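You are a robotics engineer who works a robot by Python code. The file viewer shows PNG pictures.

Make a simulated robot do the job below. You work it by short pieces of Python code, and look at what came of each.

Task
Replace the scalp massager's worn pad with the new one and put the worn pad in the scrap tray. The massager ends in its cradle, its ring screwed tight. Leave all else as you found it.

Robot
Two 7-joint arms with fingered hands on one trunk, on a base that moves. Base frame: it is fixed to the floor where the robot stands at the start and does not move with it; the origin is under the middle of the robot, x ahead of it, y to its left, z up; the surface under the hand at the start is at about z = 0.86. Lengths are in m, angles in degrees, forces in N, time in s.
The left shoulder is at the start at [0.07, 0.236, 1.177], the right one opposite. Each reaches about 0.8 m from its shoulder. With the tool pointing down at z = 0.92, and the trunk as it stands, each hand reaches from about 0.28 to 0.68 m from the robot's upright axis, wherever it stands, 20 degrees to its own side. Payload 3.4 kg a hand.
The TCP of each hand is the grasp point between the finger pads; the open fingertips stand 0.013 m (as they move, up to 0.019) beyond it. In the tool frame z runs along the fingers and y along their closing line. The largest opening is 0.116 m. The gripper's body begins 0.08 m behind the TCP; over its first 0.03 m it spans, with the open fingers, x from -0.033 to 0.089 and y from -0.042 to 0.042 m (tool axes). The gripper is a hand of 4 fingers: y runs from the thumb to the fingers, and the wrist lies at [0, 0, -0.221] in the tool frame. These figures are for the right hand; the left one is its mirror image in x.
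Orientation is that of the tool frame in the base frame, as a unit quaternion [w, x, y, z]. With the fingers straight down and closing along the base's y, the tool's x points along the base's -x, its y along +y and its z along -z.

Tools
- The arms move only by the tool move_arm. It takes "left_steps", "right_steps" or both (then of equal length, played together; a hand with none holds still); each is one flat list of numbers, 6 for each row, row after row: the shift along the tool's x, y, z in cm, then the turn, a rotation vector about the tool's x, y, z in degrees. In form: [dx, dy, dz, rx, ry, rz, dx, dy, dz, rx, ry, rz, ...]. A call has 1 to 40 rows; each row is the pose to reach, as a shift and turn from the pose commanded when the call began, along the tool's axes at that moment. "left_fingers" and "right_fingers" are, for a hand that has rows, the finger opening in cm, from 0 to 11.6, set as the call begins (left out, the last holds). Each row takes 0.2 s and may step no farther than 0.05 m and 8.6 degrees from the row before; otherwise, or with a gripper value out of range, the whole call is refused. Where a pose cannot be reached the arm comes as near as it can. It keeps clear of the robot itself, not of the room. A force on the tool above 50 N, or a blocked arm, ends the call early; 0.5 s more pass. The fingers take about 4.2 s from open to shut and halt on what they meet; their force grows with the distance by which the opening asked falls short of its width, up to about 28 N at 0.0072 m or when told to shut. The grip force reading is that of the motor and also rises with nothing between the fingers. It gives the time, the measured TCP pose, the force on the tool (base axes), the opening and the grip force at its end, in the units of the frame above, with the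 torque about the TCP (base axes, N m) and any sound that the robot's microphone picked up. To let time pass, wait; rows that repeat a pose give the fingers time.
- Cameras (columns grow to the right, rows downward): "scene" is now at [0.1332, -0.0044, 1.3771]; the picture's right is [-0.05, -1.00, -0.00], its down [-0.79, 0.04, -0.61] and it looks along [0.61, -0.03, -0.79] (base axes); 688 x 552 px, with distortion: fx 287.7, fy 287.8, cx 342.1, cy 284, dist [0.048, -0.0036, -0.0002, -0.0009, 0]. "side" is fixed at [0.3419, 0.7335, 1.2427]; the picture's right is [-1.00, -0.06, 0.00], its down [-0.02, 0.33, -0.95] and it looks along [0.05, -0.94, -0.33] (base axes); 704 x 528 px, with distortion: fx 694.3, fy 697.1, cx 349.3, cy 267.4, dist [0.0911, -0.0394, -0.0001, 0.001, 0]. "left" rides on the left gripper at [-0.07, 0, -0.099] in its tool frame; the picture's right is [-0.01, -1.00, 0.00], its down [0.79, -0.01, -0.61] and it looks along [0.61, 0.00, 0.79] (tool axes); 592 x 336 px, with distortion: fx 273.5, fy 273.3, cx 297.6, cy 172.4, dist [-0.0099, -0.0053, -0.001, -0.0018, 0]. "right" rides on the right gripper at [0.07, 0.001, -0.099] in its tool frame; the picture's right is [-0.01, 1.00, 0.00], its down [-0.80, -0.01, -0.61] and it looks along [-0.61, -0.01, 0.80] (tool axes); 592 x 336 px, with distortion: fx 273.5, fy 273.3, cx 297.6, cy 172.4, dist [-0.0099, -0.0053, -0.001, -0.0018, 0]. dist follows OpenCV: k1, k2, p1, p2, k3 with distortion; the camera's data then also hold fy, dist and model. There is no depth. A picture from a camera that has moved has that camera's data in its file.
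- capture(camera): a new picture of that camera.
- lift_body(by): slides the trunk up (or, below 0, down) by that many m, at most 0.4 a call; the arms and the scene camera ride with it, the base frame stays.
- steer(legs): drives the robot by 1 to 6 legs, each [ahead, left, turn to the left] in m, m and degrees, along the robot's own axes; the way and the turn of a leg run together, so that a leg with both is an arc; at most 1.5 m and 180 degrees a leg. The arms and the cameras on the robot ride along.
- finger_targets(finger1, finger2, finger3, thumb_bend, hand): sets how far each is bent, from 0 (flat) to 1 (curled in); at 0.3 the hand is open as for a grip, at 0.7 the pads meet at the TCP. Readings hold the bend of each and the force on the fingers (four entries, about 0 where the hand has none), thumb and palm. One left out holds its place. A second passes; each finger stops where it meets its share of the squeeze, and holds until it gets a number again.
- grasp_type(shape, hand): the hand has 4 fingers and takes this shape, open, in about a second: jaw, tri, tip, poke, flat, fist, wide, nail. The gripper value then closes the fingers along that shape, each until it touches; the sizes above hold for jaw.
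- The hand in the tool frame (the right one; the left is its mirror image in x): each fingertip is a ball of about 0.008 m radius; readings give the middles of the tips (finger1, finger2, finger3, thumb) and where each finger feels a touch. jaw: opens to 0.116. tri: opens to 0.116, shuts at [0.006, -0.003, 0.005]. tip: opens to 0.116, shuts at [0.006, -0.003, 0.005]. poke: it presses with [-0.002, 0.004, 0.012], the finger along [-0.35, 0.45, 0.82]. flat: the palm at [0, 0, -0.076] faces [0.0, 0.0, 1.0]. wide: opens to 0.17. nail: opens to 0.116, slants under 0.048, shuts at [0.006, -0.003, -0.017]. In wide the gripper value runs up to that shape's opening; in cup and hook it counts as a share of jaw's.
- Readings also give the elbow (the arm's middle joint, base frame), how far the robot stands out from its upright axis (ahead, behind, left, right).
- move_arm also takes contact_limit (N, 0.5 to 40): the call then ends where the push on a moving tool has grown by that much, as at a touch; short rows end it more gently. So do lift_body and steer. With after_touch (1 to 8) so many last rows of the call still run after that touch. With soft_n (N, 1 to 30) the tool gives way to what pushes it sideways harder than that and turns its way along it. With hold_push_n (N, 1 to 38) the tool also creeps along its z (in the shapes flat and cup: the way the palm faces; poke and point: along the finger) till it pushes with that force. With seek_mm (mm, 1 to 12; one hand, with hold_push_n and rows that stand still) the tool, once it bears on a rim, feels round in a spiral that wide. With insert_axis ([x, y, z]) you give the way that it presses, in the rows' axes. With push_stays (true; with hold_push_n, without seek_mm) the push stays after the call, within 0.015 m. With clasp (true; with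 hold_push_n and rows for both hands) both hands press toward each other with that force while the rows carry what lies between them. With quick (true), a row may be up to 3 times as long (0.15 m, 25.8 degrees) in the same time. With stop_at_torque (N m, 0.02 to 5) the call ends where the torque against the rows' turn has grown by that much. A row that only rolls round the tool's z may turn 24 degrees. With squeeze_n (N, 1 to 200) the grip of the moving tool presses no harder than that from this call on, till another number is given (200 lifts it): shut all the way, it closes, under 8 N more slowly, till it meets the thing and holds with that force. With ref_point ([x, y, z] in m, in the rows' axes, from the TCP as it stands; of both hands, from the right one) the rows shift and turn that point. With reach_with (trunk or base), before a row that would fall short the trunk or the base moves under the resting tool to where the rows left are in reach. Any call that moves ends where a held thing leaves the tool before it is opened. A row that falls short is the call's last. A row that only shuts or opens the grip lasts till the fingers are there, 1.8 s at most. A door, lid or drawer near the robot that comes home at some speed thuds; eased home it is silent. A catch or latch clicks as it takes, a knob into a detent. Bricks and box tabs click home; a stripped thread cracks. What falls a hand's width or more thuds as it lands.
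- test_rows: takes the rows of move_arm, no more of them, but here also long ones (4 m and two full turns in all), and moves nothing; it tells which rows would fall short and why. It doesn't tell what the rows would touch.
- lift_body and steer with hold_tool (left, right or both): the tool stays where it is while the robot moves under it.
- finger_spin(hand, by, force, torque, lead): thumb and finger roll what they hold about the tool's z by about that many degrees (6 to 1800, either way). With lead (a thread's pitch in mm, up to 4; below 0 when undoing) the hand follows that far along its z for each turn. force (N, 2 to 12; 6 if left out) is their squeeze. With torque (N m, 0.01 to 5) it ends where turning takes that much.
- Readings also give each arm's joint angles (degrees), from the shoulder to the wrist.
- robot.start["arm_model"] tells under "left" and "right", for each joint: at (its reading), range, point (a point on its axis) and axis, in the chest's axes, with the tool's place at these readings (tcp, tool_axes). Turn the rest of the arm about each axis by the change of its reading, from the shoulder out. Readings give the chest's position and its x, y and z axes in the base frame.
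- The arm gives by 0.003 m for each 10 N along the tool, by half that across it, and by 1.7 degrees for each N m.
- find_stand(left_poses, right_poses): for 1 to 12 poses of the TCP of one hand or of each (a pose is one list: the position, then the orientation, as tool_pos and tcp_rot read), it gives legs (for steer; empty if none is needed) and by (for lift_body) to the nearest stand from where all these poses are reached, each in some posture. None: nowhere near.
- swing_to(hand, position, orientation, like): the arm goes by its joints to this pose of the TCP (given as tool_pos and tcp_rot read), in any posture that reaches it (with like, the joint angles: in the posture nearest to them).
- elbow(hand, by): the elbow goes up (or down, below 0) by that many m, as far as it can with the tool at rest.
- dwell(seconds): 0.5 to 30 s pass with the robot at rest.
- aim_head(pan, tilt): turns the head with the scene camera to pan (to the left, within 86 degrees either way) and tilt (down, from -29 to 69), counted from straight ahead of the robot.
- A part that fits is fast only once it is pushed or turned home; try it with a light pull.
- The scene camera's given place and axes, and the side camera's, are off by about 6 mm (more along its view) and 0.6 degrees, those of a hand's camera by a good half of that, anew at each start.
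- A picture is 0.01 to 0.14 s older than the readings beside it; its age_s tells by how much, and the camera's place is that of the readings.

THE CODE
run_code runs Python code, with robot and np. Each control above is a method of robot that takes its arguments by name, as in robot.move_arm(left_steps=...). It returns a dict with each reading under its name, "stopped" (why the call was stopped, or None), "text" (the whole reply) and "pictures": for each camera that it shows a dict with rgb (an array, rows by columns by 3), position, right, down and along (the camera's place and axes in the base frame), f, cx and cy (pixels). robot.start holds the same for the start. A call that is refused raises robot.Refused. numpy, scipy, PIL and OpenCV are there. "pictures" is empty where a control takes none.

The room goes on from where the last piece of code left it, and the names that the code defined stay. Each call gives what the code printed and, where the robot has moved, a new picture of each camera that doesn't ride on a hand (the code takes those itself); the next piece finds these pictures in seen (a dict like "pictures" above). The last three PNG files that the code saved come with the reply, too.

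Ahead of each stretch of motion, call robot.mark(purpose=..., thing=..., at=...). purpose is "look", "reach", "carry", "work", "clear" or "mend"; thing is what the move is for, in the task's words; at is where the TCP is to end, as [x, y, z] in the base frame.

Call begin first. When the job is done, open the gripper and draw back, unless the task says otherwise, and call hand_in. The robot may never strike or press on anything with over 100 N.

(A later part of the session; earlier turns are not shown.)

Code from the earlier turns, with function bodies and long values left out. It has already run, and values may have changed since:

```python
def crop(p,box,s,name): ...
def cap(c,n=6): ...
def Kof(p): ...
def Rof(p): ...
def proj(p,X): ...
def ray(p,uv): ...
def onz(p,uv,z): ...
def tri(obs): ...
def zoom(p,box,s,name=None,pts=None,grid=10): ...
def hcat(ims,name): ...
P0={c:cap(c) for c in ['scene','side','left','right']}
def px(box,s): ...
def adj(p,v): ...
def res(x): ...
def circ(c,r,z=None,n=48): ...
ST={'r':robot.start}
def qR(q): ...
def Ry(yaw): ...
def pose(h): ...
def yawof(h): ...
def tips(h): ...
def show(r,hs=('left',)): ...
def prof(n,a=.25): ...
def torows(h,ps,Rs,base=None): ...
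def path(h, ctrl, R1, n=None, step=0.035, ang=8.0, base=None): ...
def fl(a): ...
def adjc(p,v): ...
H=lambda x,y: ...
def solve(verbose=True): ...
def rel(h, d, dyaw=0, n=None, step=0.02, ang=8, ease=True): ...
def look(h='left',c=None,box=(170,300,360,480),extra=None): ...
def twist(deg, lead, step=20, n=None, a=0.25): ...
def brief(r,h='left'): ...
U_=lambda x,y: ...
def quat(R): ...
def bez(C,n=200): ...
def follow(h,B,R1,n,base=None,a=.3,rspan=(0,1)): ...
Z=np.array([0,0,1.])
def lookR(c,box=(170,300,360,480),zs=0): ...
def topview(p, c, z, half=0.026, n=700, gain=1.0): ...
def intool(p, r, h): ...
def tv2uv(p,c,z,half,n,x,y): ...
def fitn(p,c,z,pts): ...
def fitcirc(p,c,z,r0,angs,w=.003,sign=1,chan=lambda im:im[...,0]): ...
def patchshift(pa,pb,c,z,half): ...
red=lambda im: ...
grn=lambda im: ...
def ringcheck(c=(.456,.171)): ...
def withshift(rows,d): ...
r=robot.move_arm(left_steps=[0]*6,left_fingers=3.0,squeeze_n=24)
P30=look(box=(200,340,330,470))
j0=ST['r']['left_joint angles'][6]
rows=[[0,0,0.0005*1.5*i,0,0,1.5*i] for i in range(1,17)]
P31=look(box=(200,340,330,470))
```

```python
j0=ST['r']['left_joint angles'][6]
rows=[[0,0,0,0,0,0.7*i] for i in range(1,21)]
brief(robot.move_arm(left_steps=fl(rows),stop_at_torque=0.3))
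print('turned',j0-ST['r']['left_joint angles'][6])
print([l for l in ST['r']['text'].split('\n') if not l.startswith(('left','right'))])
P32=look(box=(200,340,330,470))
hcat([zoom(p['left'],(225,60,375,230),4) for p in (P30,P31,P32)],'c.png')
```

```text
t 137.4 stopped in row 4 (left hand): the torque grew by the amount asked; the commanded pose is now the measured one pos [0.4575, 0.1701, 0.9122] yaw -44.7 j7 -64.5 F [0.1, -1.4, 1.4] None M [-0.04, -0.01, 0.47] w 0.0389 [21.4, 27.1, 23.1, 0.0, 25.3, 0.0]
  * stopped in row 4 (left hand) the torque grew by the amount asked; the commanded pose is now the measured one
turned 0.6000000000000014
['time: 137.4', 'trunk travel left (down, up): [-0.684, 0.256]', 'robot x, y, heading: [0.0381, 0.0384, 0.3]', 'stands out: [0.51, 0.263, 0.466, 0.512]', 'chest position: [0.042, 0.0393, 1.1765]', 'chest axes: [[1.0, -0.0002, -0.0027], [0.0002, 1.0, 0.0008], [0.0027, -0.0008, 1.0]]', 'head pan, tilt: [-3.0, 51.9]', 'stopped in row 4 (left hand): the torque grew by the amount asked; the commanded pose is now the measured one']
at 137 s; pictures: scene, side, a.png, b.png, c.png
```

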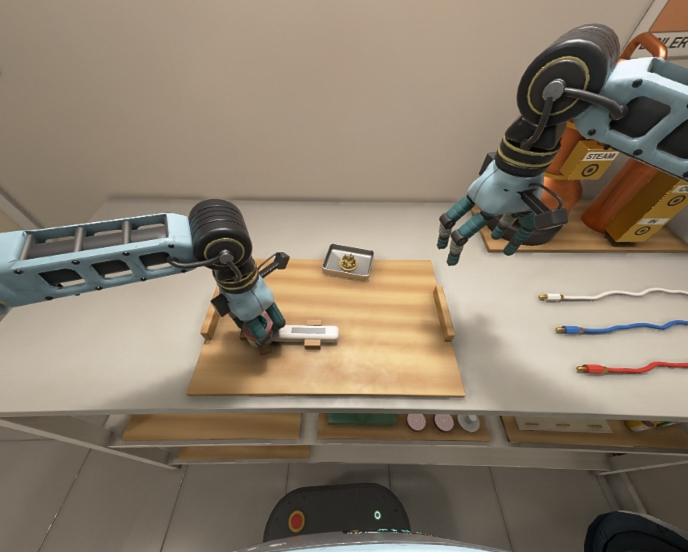

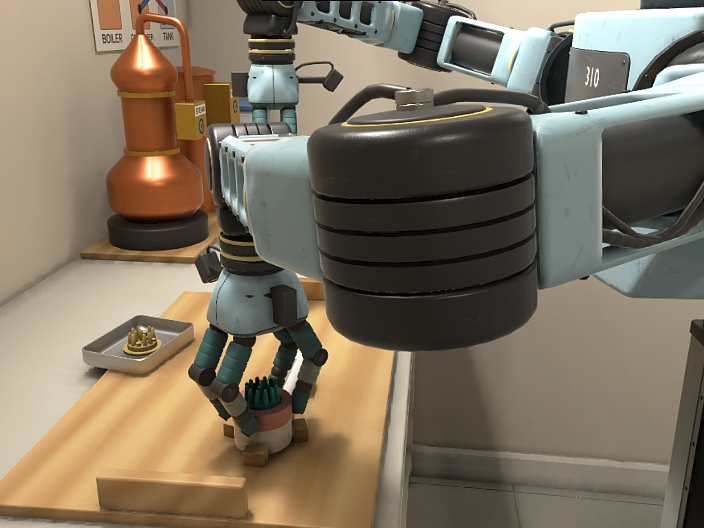

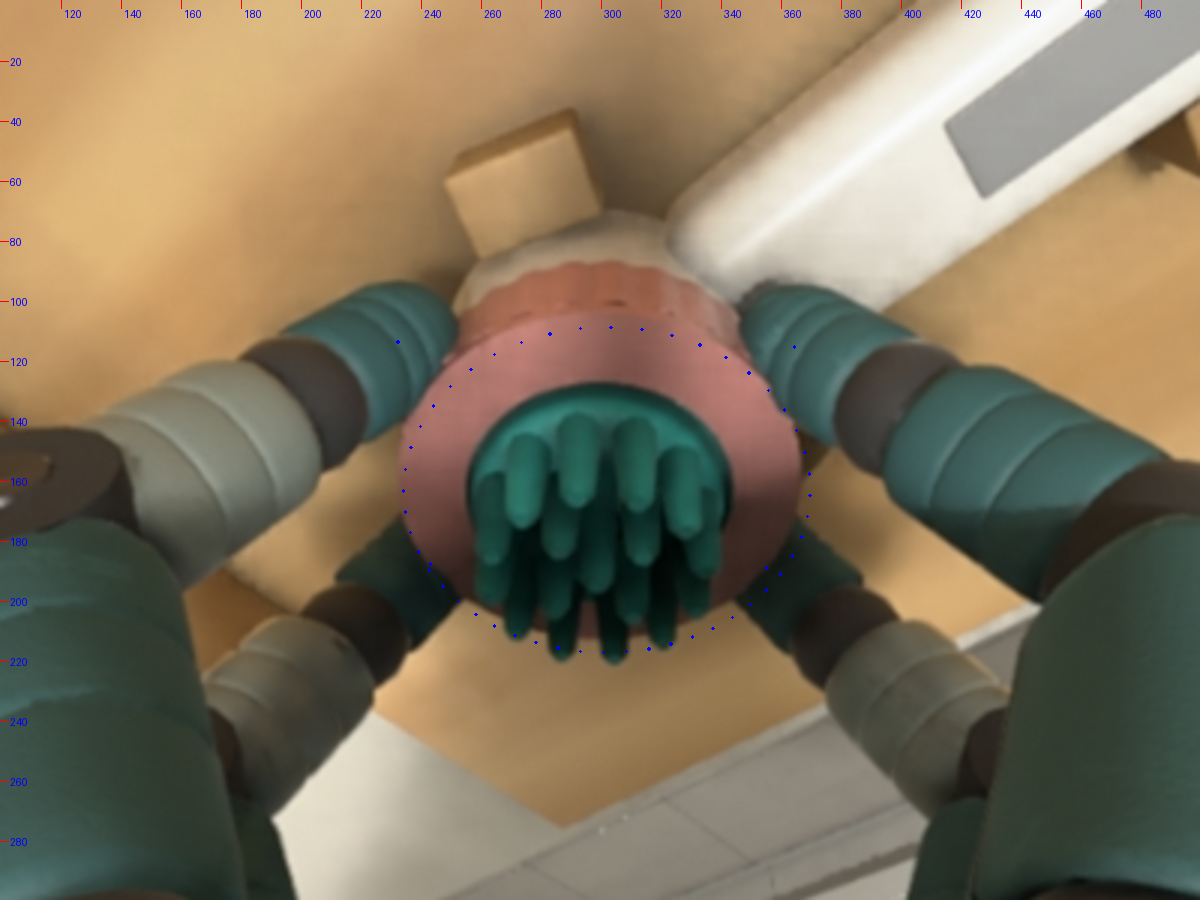

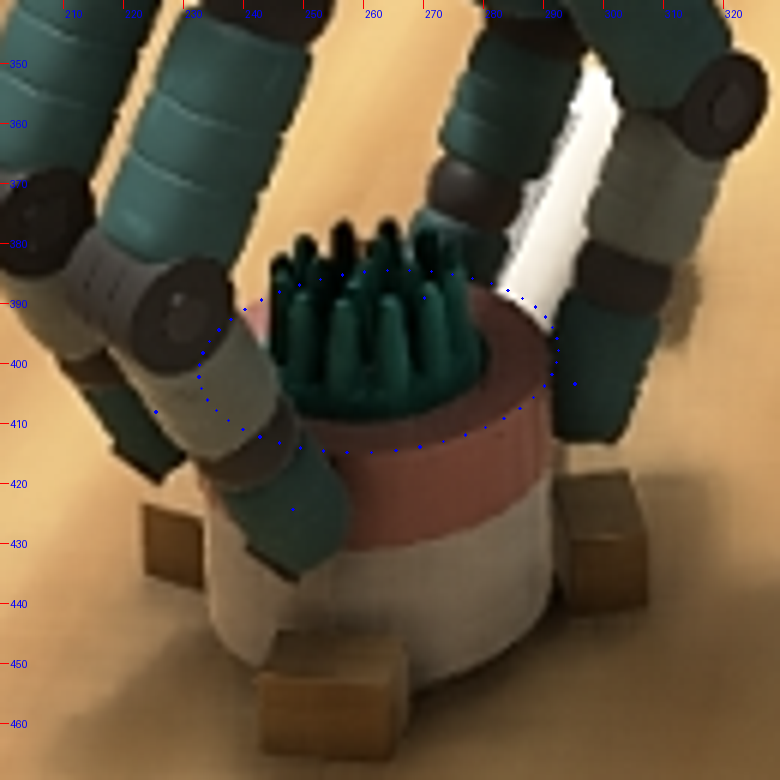

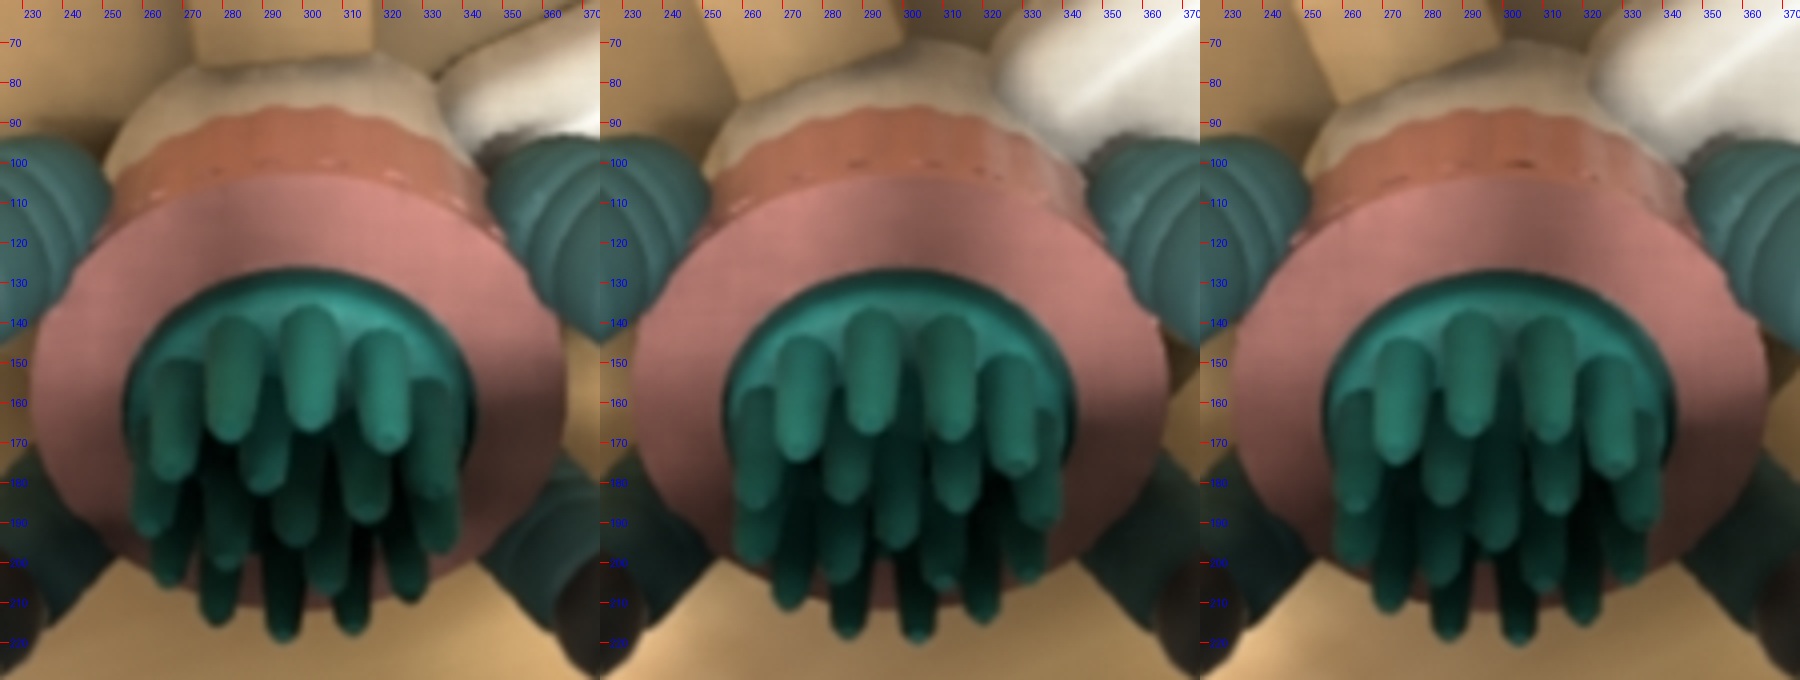

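```python
lpark=np.array([0.53,0.235,1.08])
robot.mark(purpose='clear',thing="massager's ring",at=fl(lpark))
brief(robot.move_arm(left_steps=[0]*6,left_fingers=5.8))
p0=pose('left')[0]
rows=follow('left',np.vstack([bez([p0,p0+.04*Z]),bez([p0+.04*Z,p0+.11*Z,lpark])]),Ry(yawof('left')),10,a=.35)
brief(robot.move_arm(left_steps=fl(rows),left_fingers=9.0))
PF={c:cap(c) for c in['side','scene','left']}
hcat([zoom(p['side'],(210,340,325,470),7) for p in (P0,PF)],'a.png')
hcat([zoom(p['side'],(70,300,210,390),6) for p in (P0,PF)],'b.png')
zoom(PF['scene'],(180,230,480,410),5,'c.png',grid=0)
```

```text
t 138.5 None pos [0.4575, 0.1706, 0.9122] yaw -45.7 j7 -65.5 F [0.0, 0.7, -0.2] [0.2, -0.61, 0.69] M [0.04, 0.05, 0.0] w 0.0574 [0.0, 0.0, 0.1, 0.0, 0.0, 0.0]
t 141.0 None pos [0.5286, 0.2357, 1.0796] yaw -45.7 j7 -84.5 F [-0.2, 0.3, -0.7] None M [0.0, 0.04, 0.01] w 0.0902 [0.0, 0.0, 0.1, 0.0, 0.0, 0.0]
at 141 s; pictures: scene, side, a.png, b.png, c.png
```

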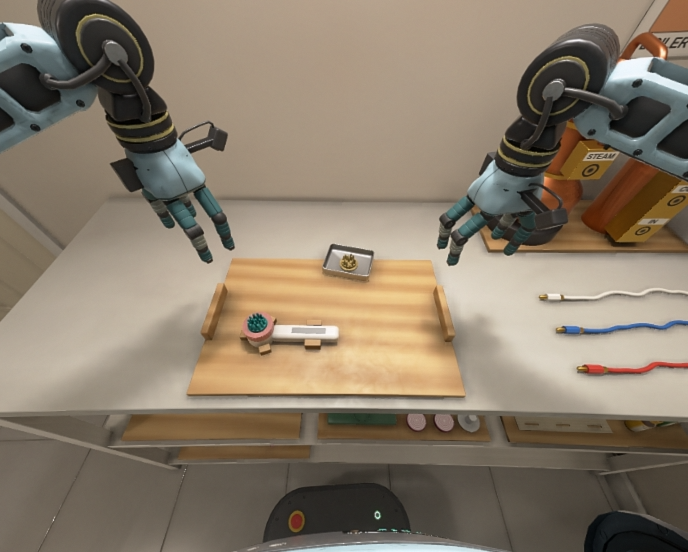

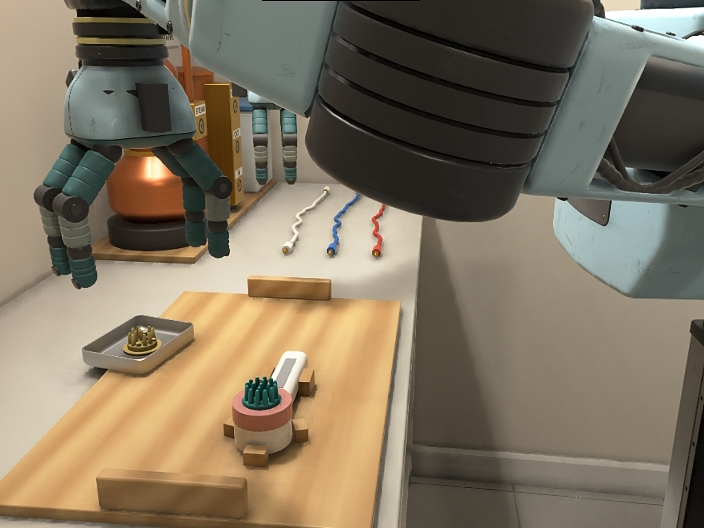

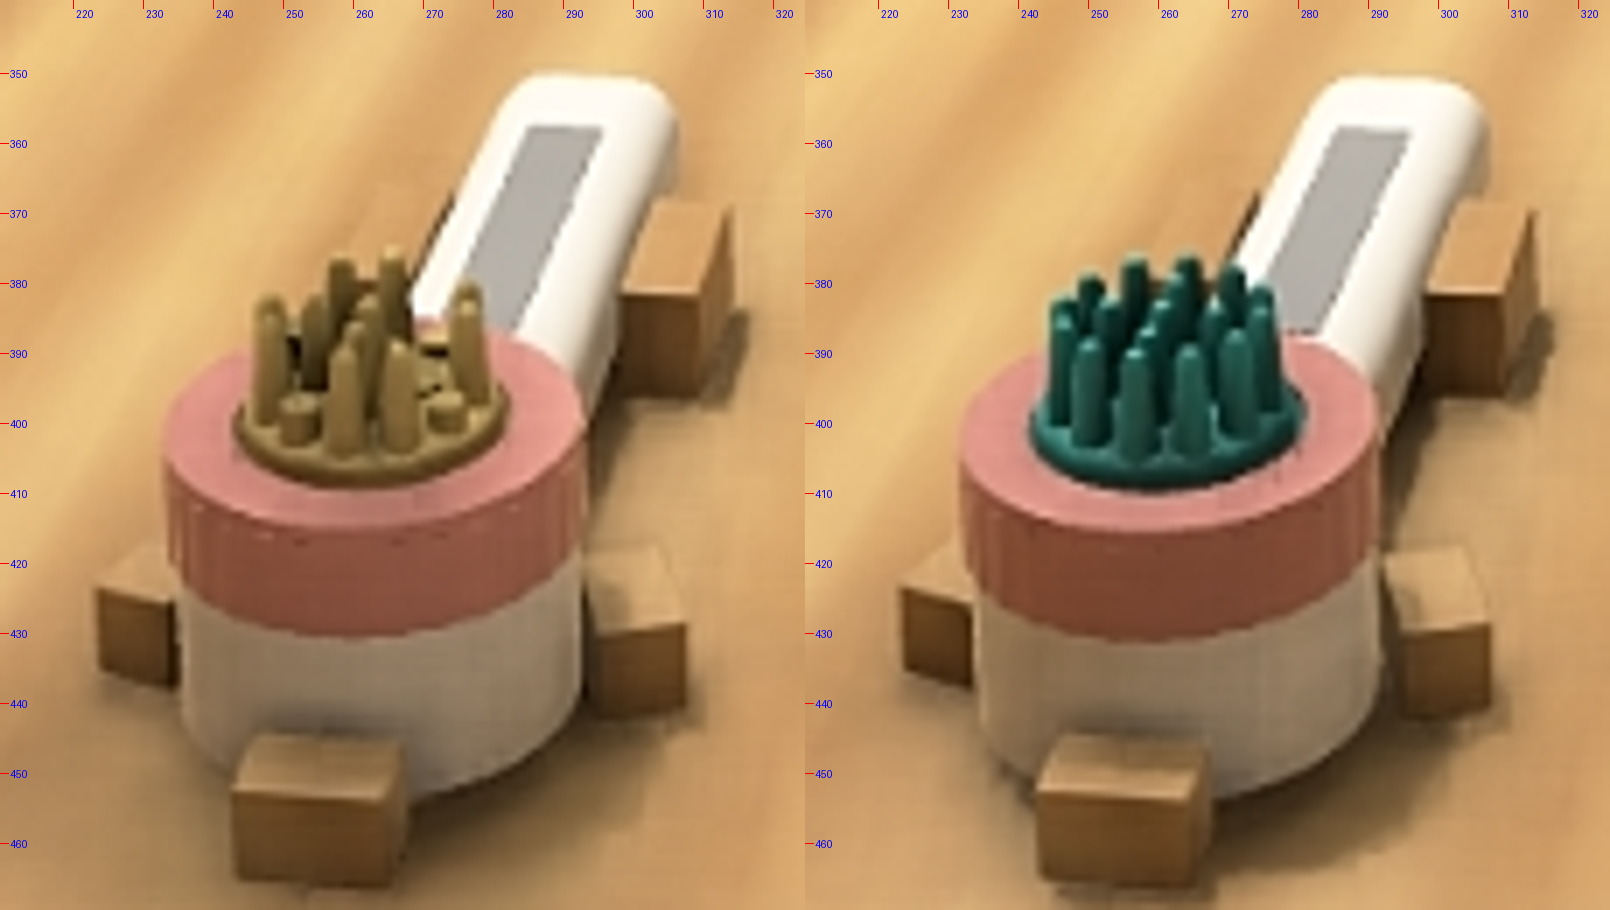

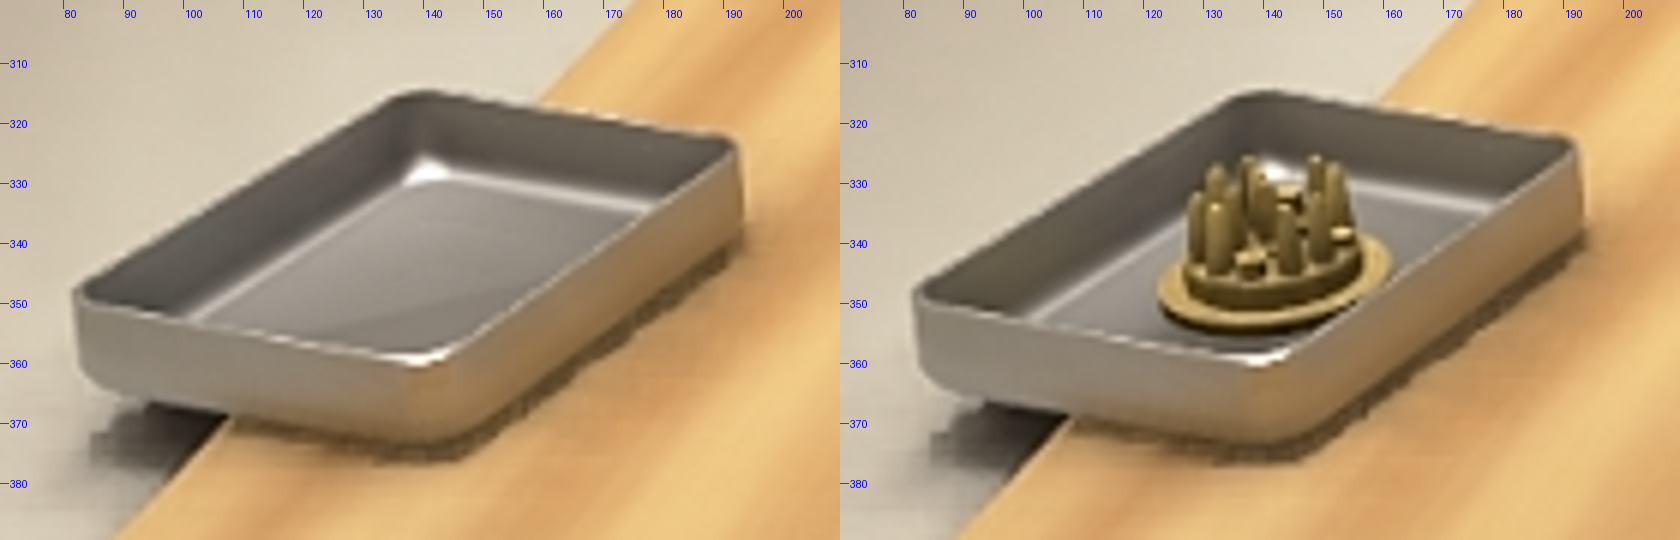

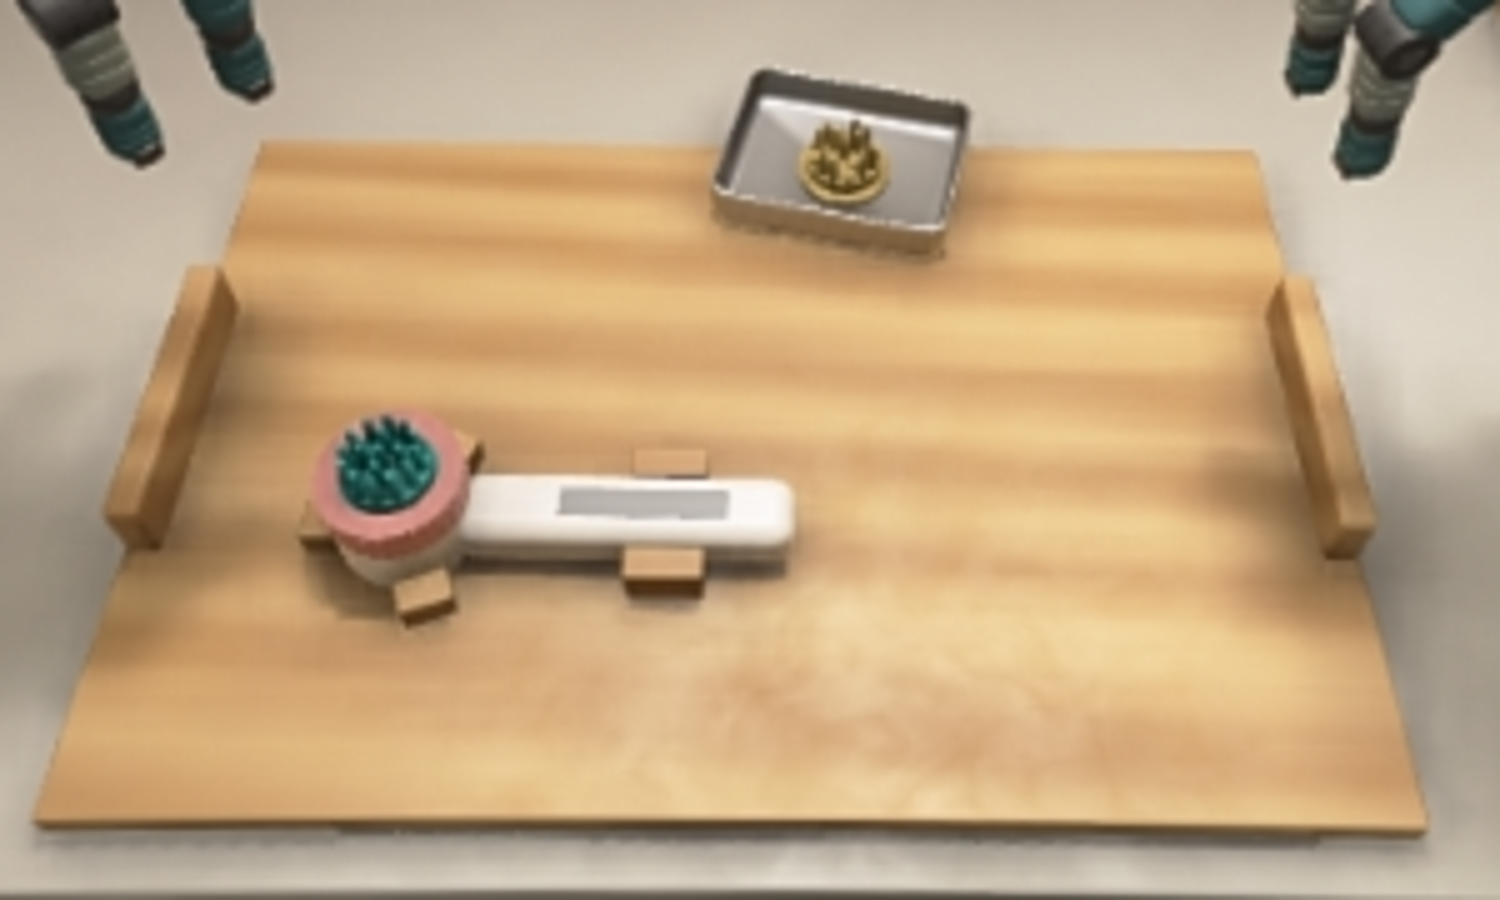

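Request:
hand_in()

```text
Handed in.
```

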